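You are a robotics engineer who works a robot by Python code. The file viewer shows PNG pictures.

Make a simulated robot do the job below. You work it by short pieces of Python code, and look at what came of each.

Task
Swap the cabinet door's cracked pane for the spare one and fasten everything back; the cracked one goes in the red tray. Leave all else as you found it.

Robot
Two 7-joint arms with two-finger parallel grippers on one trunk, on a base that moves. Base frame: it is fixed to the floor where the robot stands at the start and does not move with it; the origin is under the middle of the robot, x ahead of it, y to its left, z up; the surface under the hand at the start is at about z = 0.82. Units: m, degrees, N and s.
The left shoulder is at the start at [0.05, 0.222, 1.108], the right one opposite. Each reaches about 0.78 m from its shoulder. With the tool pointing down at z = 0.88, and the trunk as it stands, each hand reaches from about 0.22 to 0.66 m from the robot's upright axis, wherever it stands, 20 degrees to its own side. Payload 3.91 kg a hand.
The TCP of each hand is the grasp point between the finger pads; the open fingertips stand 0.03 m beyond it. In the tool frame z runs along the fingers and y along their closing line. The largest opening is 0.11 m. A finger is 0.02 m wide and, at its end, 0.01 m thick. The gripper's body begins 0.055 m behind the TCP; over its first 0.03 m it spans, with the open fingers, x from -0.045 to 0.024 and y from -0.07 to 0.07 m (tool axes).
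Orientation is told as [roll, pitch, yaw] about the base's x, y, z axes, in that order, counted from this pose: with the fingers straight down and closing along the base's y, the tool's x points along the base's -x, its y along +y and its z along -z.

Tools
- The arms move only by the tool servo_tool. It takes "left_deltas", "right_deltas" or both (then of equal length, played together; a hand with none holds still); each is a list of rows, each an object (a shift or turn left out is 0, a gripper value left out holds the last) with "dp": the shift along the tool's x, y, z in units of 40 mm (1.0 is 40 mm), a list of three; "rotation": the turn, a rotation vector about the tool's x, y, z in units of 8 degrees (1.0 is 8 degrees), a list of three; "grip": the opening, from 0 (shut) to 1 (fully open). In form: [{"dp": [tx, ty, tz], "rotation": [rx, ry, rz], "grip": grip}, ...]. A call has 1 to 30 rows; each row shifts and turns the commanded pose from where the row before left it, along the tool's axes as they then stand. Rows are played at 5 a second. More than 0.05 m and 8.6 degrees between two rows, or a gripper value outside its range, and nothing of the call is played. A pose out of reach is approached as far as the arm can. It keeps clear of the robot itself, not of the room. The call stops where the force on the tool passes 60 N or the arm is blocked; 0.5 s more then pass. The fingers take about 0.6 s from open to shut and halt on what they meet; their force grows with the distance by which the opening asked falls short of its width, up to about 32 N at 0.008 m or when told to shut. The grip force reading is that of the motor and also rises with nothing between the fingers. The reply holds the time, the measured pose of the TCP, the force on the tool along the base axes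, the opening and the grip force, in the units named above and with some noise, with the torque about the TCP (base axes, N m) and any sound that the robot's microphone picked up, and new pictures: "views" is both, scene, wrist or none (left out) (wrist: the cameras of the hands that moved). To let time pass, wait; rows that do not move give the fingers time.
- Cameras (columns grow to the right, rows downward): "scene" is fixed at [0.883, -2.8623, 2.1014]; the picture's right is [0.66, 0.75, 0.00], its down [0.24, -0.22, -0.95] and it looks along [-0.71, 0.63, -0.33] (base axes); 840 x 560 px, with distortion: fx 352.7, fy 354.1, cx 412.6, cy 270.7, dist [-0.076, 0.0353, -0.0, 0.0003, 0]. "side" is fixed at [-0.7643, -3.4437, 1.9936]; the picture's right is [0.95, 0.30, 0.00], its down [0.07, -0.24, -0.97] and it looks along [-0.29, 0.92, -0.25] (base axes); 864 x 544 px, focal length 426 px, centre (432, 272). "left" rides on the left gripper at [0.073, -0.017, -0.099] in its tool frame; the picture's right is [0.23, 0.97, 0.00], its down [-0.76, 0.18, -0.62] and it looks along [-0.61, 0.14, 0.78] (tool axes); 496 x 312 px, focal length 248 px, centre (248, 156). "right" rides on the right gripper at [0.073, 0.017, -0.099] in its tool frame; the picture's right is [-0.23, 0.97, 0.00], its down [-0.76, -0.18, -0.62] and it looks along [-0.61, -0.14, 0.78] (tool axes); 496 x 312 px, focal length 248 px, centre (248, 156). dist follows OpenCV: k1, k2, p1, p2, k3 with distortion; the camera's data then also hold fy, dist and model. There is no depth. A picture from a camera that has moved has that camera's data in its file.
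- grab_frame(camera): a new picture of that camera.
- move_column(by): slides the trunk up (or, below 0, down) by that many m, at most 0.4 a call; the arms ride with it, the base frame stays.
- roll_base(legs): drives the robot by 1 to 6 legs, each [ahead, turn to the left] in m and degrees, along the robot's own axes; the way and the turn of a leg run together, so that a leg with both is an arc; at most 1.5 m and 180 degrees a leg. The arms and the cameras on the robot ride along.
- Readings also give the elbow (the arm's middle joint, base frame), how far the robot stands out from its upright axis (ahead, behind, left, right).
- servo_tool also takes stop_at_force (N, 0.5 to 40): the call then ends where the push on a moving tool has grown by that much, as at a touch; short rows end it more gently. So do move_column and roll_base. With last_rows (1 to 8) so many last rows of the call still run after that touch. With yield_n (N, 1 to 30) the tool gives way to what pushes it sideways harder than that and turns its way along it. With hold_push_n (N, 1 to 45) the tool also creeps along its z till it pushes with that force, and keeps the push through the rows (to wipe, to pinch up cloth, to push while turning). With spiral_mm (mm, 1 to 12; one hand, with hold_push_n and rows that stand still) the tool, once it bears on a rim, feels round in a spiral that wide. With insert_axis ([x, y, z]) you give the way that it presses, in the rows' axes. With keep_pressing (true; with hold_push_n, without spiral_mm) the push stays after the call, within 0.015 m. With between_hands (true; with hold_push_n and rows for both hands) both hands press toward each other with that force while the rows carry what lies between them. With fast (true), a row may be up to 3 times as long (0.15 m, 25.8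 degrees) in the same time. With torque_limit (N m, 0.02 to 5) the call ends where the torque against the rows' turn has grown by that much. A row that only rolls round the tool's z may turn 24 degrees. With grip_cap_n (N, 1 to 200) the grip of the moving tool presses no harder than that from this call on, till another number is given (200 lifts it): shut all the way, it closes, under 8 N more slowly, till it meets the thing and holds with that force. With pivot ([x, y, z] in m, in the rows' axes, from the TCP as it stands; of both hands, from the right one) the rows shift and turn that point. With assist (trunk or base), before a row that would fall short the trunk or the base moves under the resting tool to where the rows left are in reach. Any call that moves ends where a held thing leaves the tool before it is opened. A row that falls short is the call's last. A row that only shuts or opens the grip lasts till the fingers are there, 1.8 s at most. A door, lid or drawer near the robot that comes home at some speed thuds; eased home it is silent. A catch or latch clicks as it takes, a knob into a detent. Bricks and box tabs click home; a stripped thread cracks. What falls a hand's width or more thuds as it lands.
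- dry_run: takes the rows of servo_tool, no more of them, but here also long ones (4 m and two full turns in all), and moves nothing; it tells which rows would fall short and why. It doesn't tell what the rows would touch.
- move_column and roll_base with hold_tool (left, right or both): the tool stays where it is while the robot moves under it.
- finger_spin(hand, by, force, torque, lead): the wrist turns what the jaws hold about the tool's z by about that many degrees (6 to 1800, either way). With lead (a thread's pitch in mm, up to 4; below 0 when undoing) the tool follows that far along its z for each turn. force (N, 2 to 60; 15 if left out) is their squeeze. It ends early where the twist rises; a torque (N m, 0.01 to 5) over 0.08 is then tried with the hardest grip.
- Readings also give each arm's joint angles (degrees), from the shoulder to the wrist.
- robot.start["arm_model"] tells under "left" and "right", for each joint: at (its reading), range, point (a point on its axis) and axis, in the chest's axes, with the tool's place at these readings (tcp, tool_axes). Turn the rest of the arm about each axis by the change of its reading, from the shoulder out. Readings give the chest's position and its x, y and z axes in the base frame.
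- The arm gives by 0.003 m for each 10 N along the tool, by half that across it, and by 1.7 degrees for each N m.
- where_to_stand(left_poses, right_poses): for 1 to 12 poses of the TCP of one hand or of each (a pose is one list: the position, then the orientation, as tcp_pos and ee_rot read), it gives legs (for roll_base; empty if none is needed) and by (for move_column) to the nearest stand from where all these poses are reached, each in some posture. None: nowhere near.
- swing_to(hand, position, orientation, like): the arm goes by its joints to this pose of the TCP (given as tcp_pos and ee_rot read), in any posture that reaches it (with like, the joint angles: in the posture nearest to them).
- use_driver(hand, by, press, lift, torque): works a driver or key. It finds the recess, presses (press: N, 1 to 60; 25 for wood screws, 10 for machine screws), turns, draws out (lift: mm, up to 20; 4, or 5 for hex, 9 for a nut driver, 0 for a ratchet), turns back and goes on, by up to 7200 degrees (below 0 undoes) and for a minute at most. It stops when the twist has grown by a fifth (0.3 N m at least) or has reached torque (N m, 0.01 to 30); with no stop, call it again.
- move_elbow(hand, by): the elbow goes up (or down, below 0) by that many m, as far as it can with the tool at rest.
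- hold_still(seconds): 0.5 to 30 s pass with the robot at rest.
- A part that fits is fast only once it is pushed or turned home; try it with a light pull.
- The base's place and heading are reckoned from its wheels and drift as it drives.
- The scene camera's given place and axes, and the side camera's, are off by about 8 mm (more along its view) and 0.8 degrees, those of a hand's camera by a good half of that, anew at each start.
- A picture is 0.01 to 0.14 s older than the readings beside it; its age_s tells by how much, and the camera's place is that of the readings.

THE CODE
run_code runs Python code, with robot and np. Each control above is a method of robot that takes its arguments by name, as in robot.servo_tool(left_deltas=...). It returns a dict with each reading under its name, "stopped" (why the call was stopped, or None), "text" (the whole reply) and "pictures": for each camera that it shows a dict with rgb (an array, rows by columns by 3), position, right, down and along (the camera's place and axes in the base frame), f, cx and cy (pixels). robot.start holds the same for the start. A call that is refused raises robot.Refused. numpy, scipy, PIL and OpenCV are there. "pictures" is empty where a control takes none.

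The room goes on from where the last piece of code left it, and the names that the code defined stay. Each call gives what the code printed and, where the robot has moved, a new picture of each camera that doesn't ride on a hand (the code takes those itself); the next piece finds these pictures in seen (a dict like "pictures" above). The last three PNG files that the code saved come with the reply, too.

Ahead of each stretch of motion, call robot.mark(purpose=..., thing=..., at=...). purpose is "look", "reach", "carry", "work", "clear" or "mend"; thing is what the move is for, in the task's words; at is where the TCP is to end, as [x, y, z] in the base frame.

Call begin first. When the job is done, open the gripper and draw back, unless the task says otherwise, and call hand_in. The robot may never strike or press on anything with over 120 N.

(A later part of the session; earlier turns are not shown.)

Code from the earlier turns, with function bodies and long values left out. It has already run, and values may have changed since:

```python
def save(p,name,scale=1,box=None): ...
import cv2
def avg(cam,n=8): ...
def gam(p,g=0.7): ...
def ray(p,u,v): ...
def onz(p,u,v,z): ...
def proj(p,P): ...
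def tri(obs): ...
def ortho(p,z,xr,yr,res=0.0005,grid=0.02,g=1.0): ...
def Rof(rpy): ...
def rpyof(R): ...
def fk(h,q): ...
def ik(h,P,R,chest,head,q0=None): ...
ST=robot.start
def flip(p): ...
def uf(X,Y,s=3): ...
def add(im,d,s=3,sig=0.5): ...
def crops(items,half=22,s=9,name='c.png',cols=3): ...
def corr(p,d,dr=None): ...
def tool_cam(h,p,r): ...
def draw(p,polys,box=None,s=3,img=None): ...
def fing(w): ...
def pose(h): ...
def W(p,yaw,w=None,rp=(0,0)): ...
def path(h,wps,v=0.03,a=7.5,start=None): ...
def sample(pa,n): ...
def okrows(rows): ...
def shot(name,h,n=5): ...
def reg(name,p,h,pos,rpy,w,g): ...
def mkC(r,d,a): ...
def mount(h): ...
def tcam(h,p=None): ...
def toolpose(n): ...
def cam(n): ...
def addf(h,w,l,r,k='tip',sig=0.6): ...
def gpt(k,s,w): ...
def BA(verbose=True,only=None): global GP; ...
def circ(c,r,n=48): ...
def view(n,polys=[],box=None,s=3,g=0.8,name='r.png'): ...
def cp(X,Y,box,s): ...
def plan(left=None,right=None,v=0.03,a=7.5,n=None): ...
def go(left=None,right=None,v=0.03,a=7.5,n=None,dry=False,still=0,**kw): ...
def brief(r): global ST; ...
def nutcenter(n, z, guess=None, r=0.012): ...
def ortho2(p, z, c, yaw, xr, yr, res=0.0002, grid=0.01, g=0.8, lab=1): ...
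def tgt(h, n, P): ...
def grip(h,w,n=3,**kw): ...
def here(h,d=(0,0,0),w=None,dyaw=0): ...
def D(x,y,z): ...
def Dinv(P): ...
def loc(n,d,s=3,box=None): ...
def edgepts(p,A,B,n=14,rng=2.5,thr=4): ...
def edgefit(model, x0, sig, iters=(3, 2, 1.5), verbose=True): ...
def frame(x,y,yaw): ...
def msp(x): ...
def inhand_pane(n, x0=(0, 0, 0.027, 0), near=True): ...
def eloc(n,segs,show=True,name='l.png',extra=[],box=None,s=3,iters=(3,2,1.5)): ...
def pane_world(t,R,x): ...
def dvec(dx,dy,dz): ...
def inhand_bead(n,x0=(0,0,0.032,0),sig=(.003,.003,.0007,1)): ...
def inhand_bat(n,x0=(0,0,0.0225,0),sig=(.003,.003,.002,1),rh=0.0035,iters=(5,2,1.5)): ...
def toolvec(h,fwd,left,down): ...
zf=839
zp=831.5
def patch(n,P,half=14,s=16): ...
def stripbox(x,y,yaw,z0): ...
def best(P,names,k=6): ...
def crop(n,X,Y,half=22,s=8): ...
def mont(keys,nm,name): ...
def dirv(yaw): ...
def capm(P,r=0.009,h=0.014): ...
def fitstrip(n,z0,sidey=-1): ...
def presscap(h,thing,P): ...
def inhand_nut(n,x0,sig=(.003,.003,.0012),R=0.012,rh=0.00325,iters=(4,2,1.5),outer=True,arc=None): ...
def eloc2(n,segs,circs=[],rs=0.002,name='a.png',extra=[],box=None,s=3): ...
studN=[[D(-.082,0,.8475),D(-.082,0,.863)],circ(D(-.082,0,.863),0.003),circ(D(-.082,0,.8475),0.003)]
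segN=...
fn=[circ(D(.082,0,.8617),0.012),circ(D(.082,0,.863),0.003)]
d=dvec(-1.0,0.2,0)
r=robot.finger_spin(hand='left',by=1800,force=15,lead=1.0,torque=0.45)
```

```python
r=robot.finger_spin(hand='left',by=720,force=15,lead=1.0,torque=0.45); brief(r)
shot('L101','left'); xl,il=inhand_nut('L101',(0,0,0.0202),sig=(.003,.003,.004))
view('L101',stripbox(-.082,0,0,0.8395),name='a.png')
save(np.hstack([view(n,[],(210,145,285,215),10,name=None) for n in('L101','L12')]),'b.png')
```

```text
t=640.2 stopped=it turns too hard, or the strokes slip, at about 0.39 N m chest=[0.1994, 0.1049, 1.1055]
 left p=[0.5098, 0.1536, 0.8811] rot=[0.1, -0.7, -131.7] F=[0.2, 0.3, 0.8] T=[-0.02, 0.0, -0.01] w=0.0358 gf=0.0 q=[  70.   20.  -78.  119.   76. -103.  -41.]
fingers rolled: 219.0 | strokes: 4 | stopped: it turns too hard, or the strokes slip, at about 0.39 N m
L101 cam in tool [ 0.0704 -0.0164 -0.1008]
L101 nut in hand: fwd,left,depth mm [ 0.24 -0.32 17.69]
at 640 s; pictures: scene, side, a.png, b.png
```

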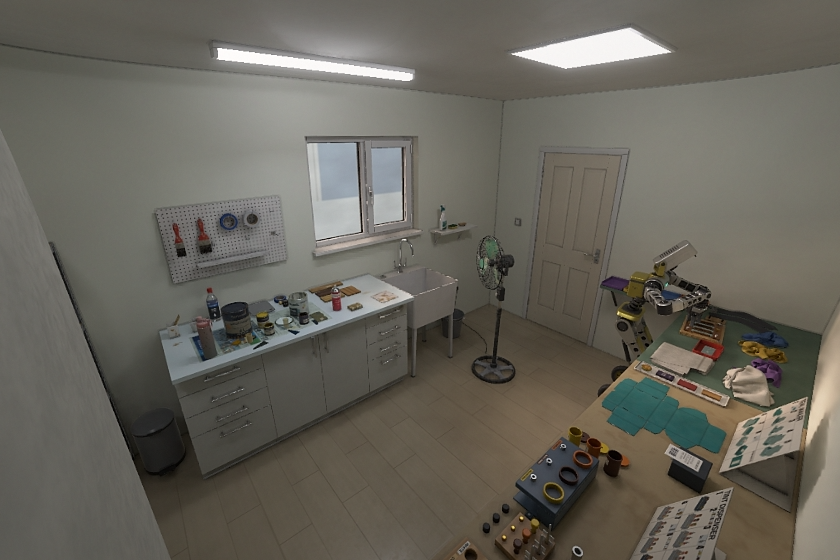

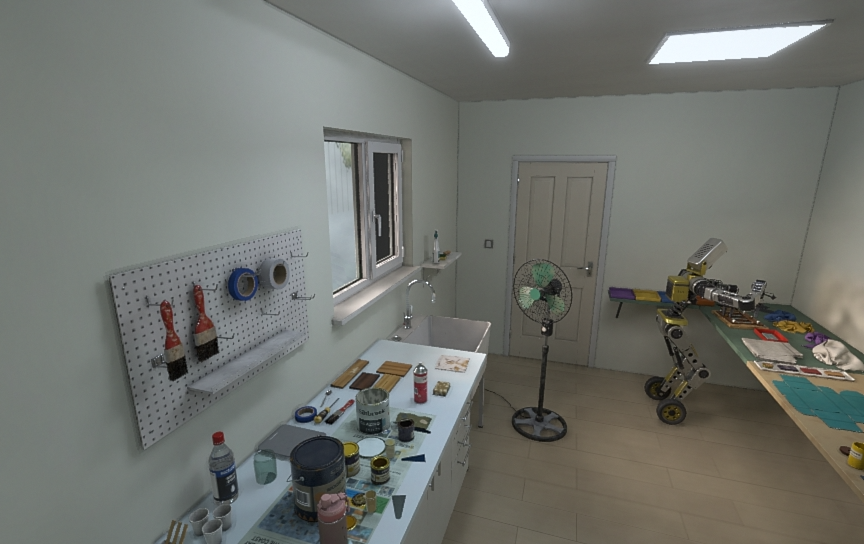

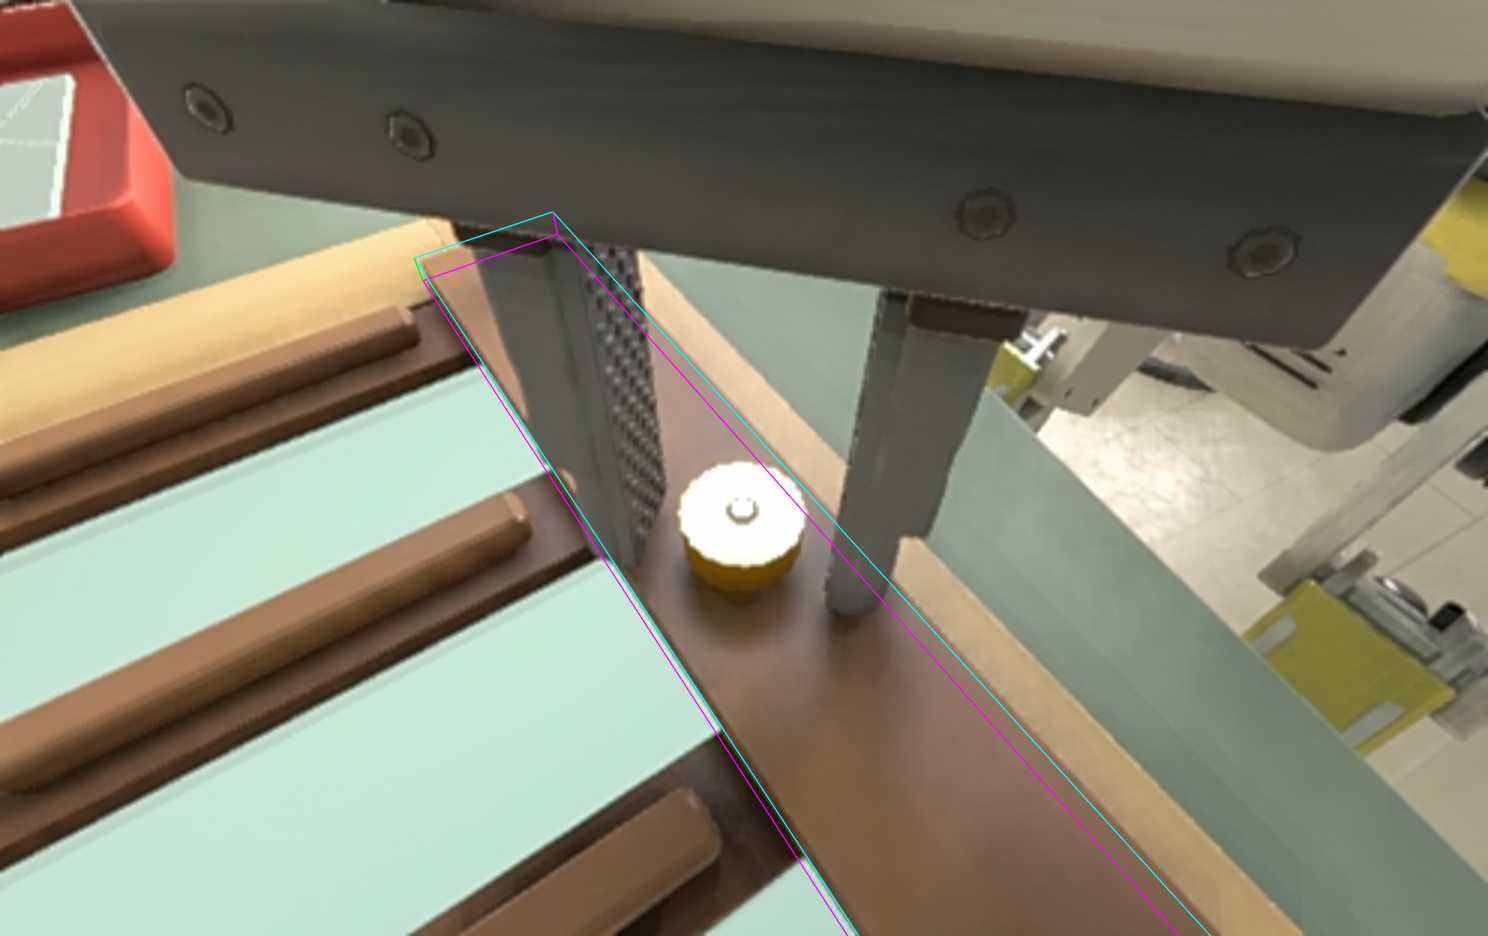

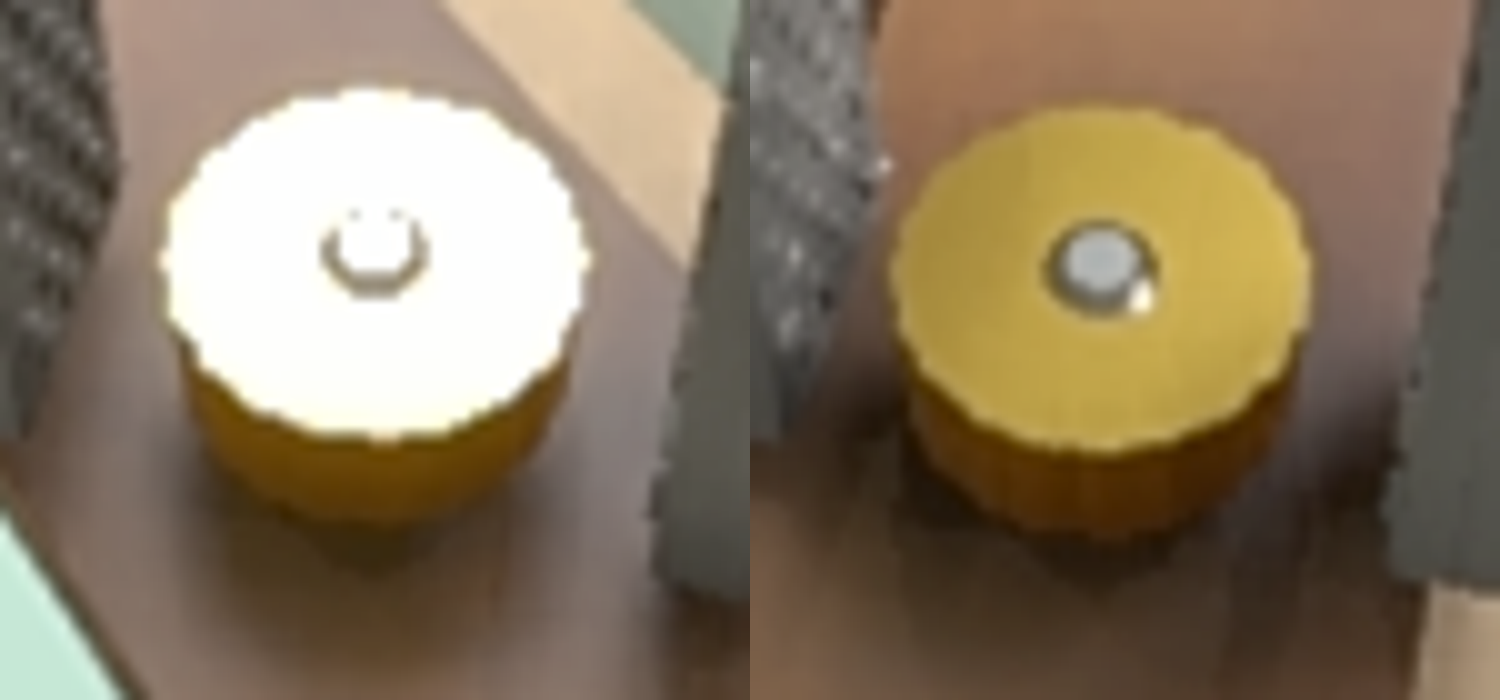

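```python
E=[0.53,0.31,1.05]
robot.mark(purpose='clear',thing='near thumb nut and cabinet door',at=E)
pl=np.array(ST['left_tcp_pos'])
wl=[W(pl+[0,0,0.022],-131.7,0.036),W(pl+[0.002,0.022,0.065],-124,0.05),W(E,-85,0.1)]
go(left=wl,v=0.03,dry=True)
r=go(left=wl,v=0.03)
shot('L102','left',8); shot('R102','right',8)
view('L102',name='a.png'); view('R102',name='b.png');
```

```text
10 every row is in reach
t=642.6 stopped=None chest=[0.1995, 0.1049, 1.1054]
 left p=[0.5299, 0.3077, 1.0489] rot=[-0.3, -0.1, -84.9] F=[0.3, 0.0, 0.4] T=[0.02, 0.03, 0.02] w=0.1 gf=0.2 q=[ 102.   49.  -76.  120.  109. -106.  -16.]
left joints allow a turn about the tool's z of: [160.0, -190.0]
L102 cam in tool [ 0.0742 -0.0181 -0.1   ]
R102 cam in tool [ 0.075   0.0173 -0.097 ]
at 643 s; pictures: scene, side, a.png, b.png
```

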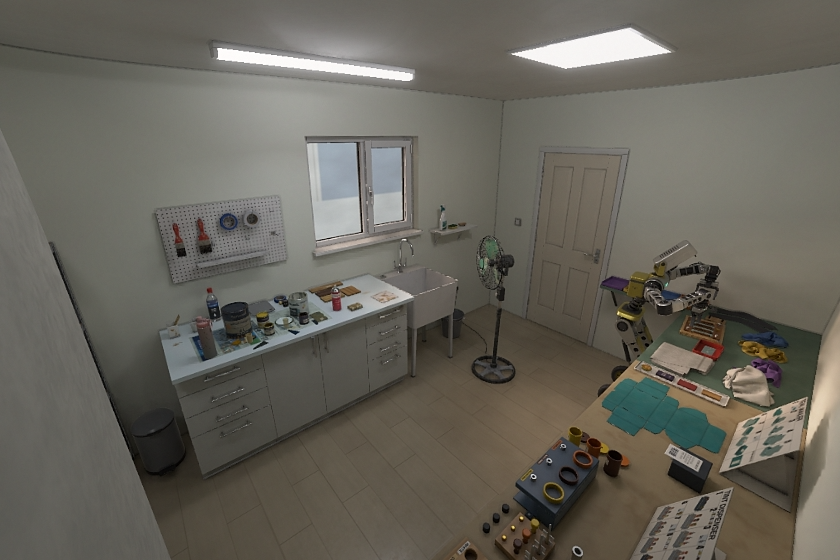

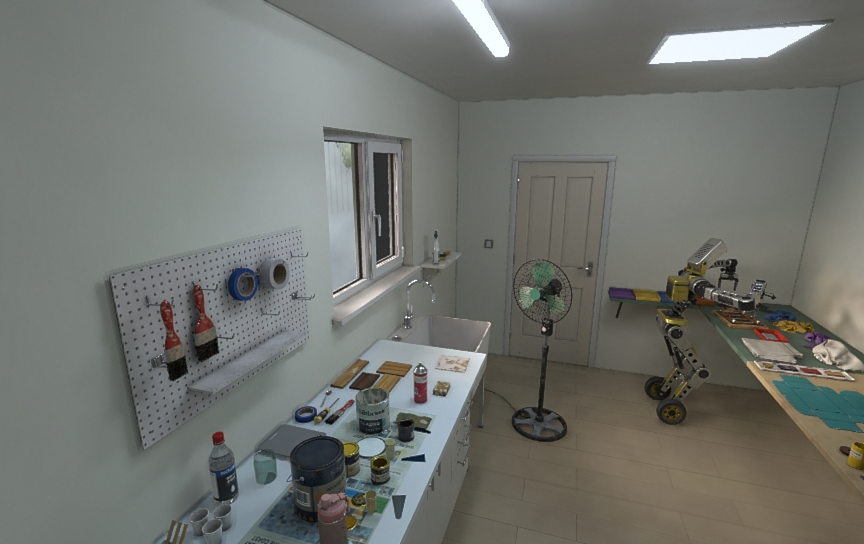

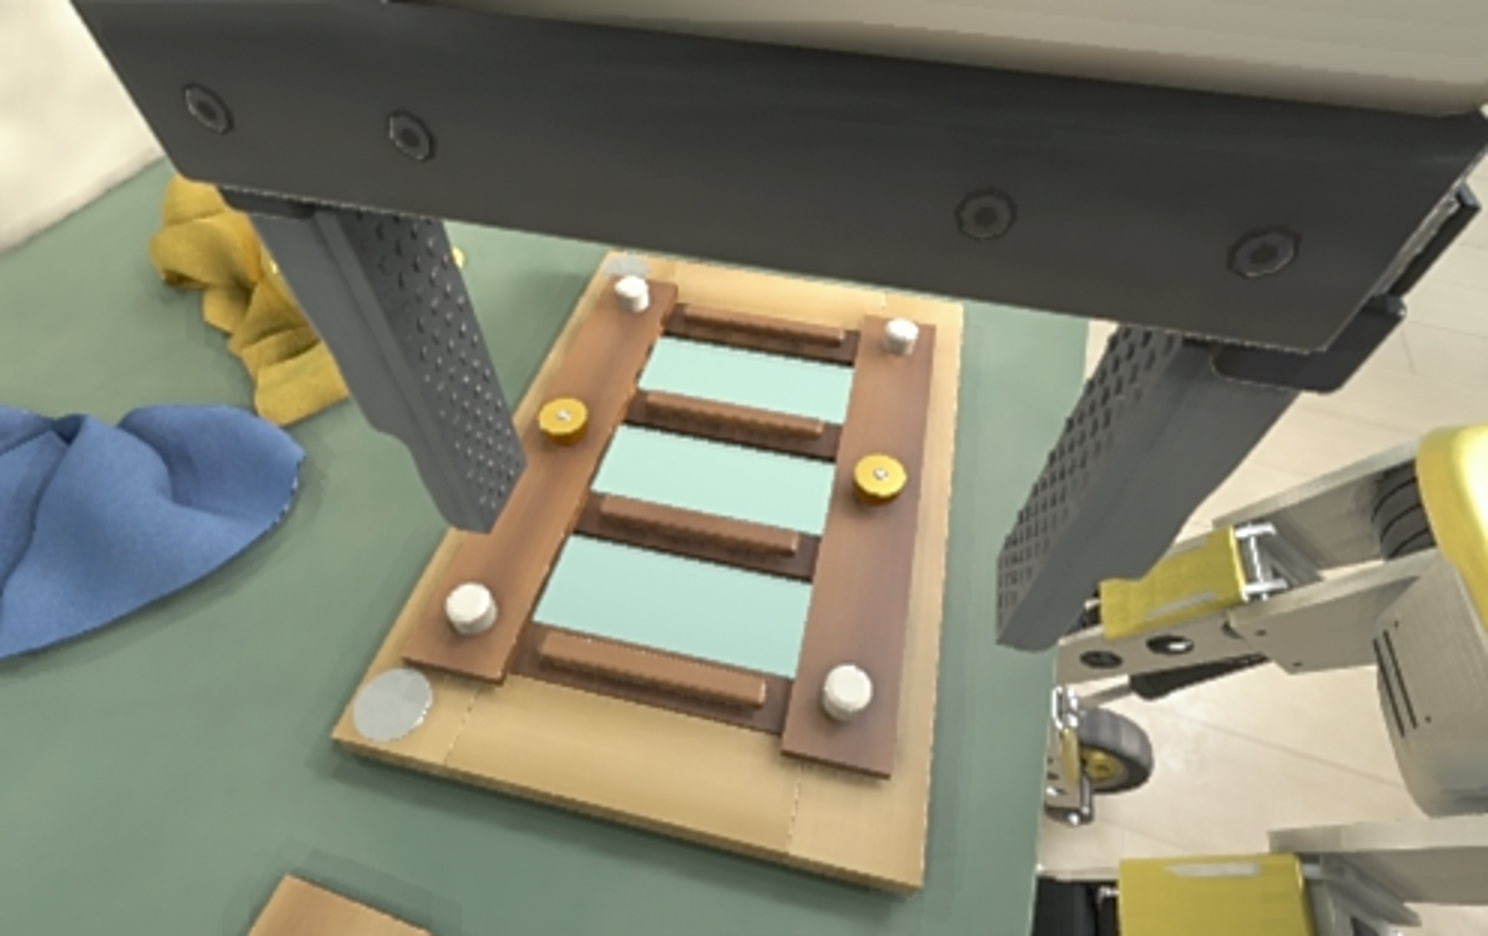

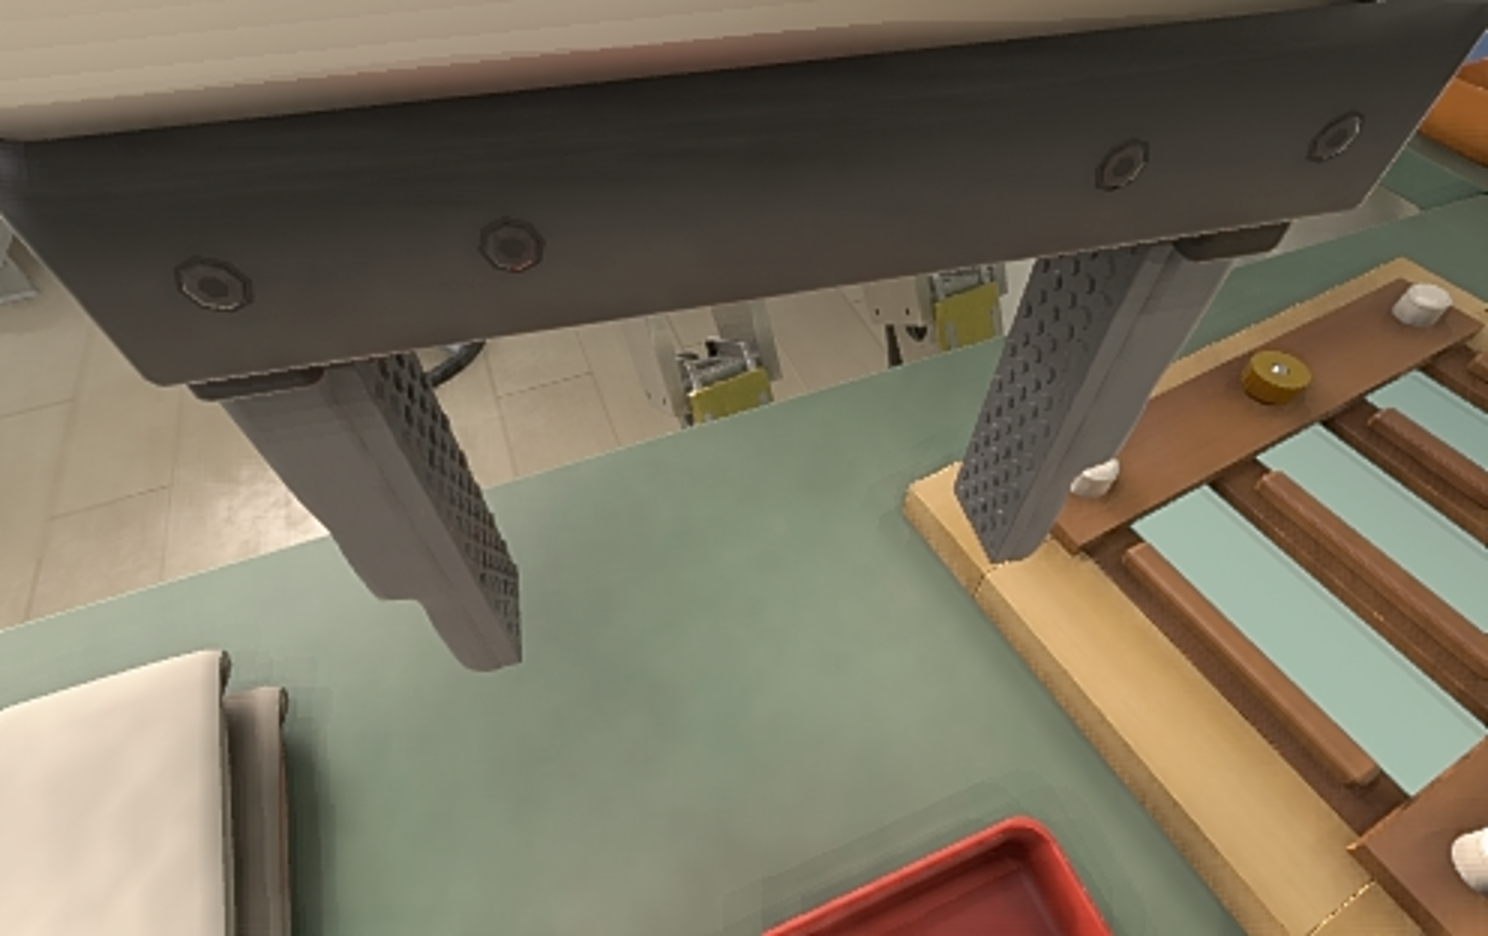

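```python
segA=[((-120,-160,zf),(-120,160,zf)),((-115,170,zf),(115,170,zf)),((120,160,zf),(120,80,zf)),((120,0,zf),(120,-160,zf)),((-110,-170,zf),(-20,-170,zf)),((70.1,139,zf),(70.1,167,zf)),((-70.1,139,zf),(-70.1,167,zf))]
caps=sum([capm(D(a*.082,b*.11,.8475),r=.0093) for a in(1,-1) for b in(1,-1)],[])
nuts=[circ(D(a*.082,0,.8617),0.012) for a in(1,-1)]
eloc2('L102',segA,rs=0.002,name='a.png',extra=caps+nuts+stripbox(.082,0,0,.8395)+stripbox(-.082,0,0,.8395),box=(100,75,330,305),s=6)
S1=avg('scene',10); S0=robot.start['pictures']['scene']
a=gam(S0,0.7)[250:440,600:820]; b=gam(S1,0.7)[250:440,600:820]
save(np.hstack([cv2.resize(x,None,fx=3.5,fy=3.5,interpolation=cv2.INTER_CUBIC) for x in(a,b)]),'b.png')
# same view of the far-left cap before removal and after pressing; far-right likewise
save(np.hstack([crop('R7',94,150,30,8),crop('R95',88,165,30,8),crop('L26',118,74,30,8),crop('L87',118,74,30,8)]),'c.png')
```

```text
edges [(14, -0.13), (14, 0.06), (14, 0.14), (14, -0.2), (14, -0.18), (14, 0.16), (14, -0.17)]
L102 dev mm [-0.6 -2.4 -0.4] door [ -48.   152.  1048.5] rpy [  0.17   0.24 -84.68] axis 33 mm down [ -47.9  152.1 1015.5]
at 643 s; pictures: a.png, b.png, c.png
```

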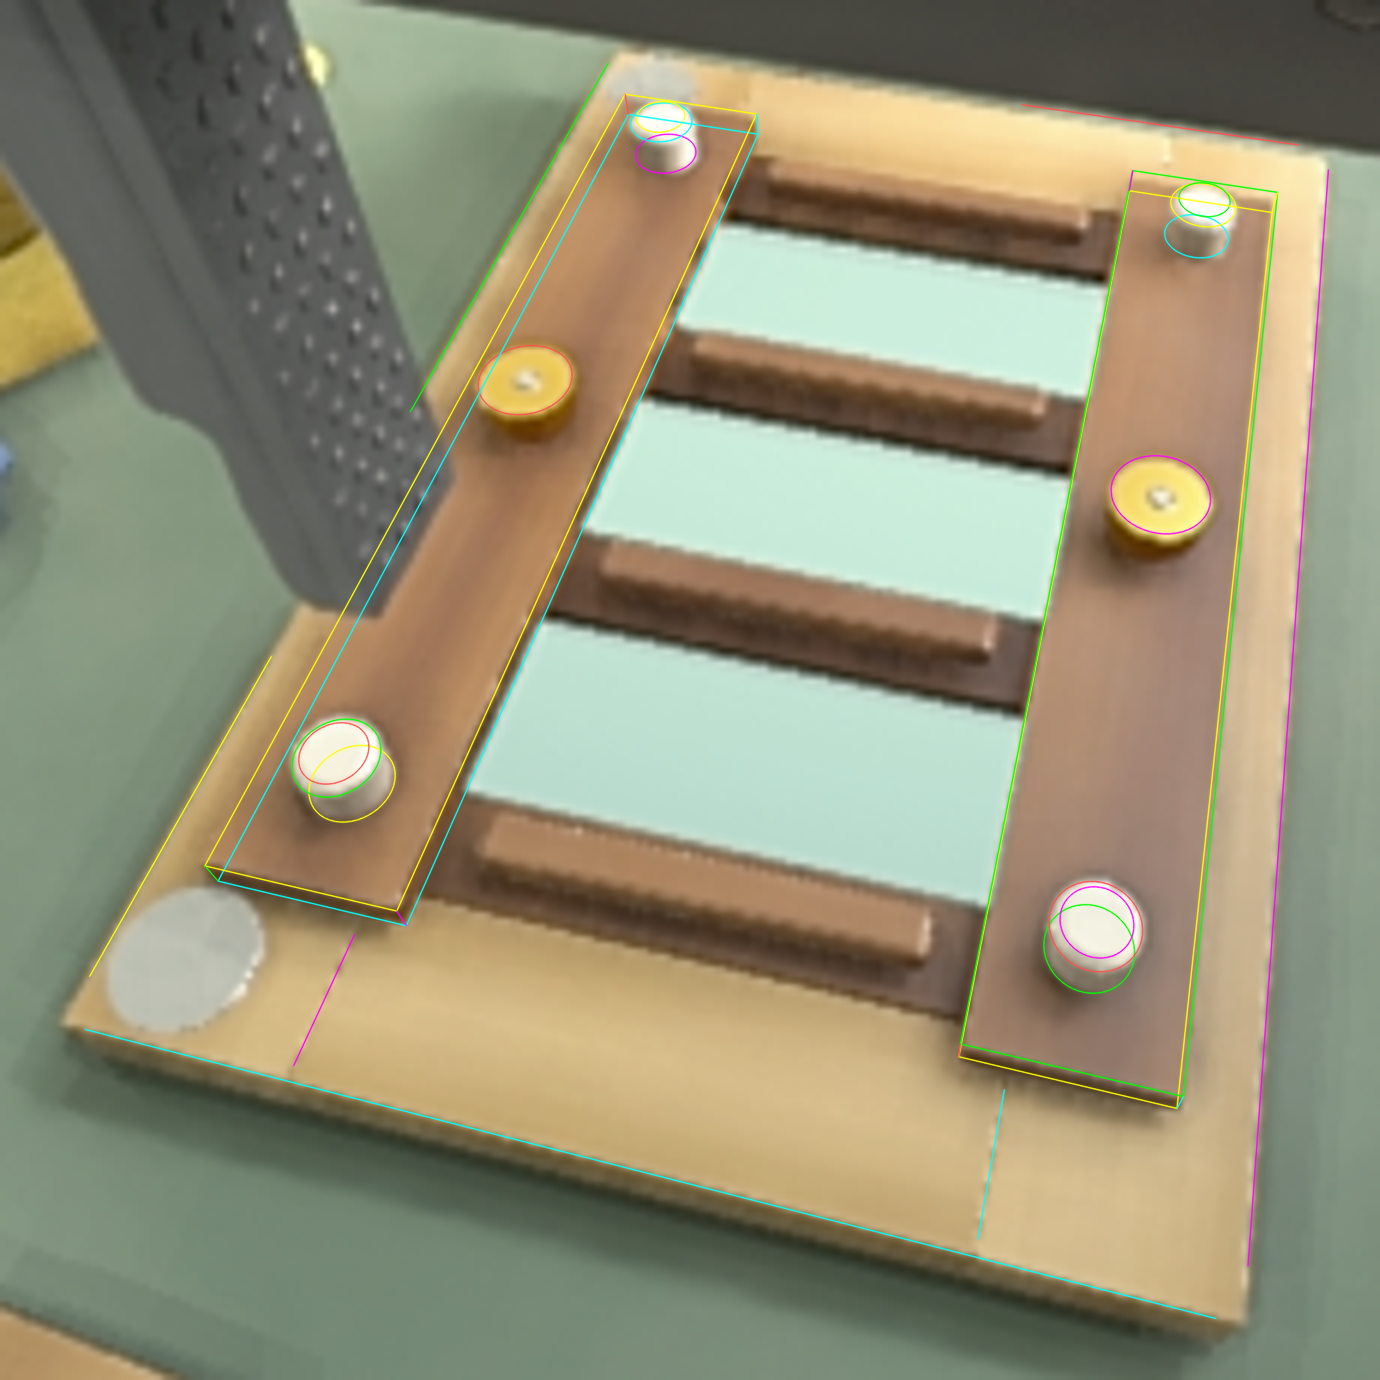

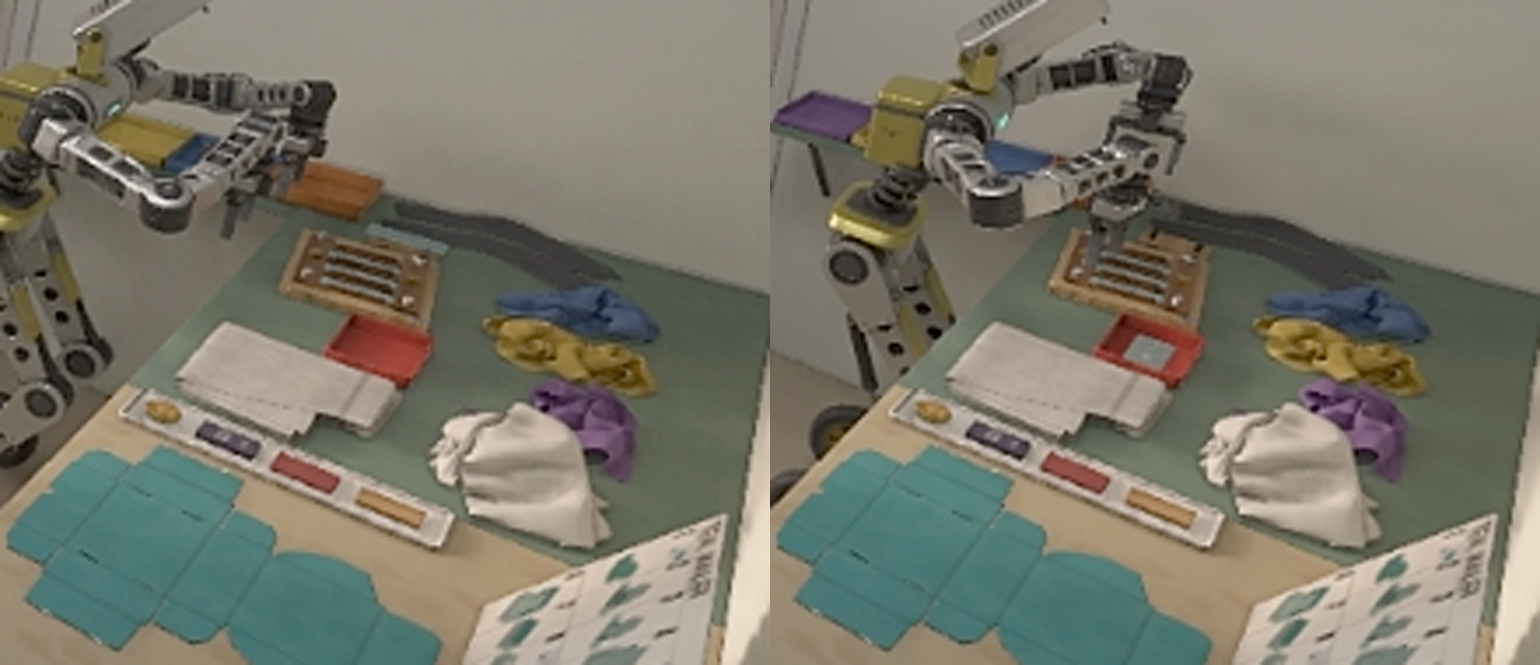

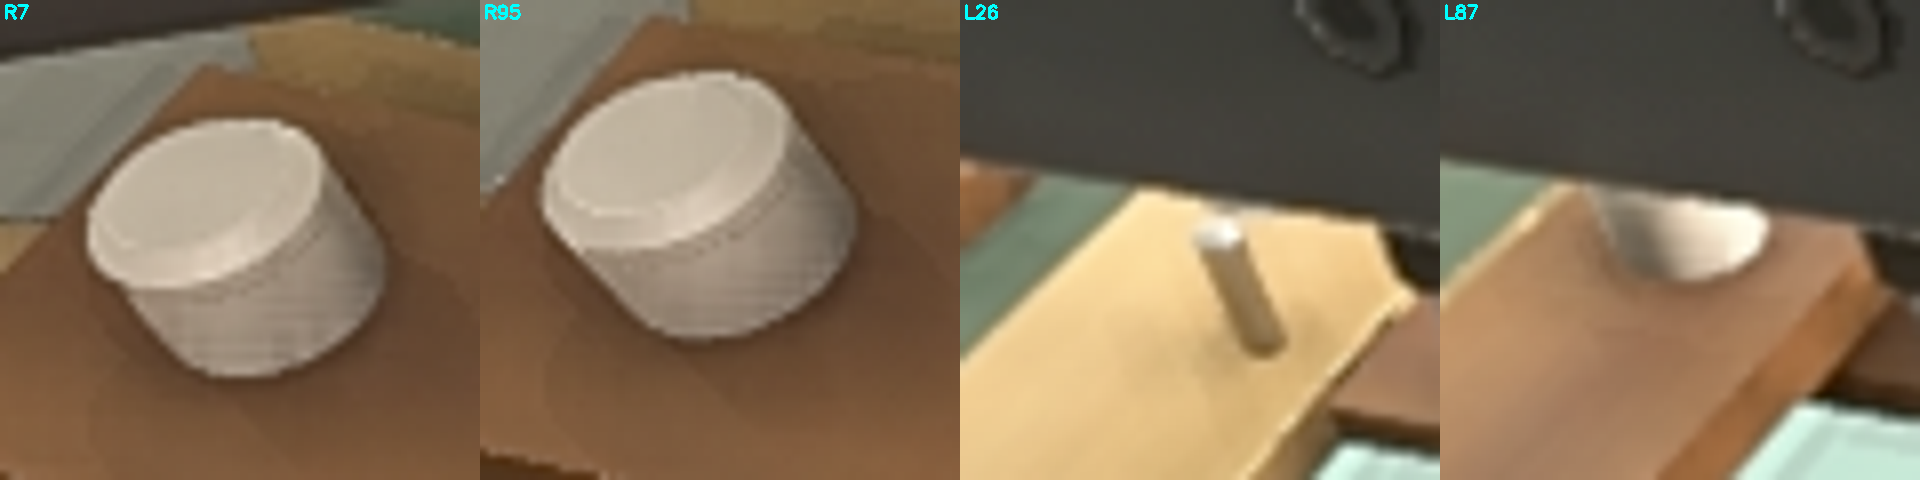

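Request:
hand_in()

```text
Handed in.
```

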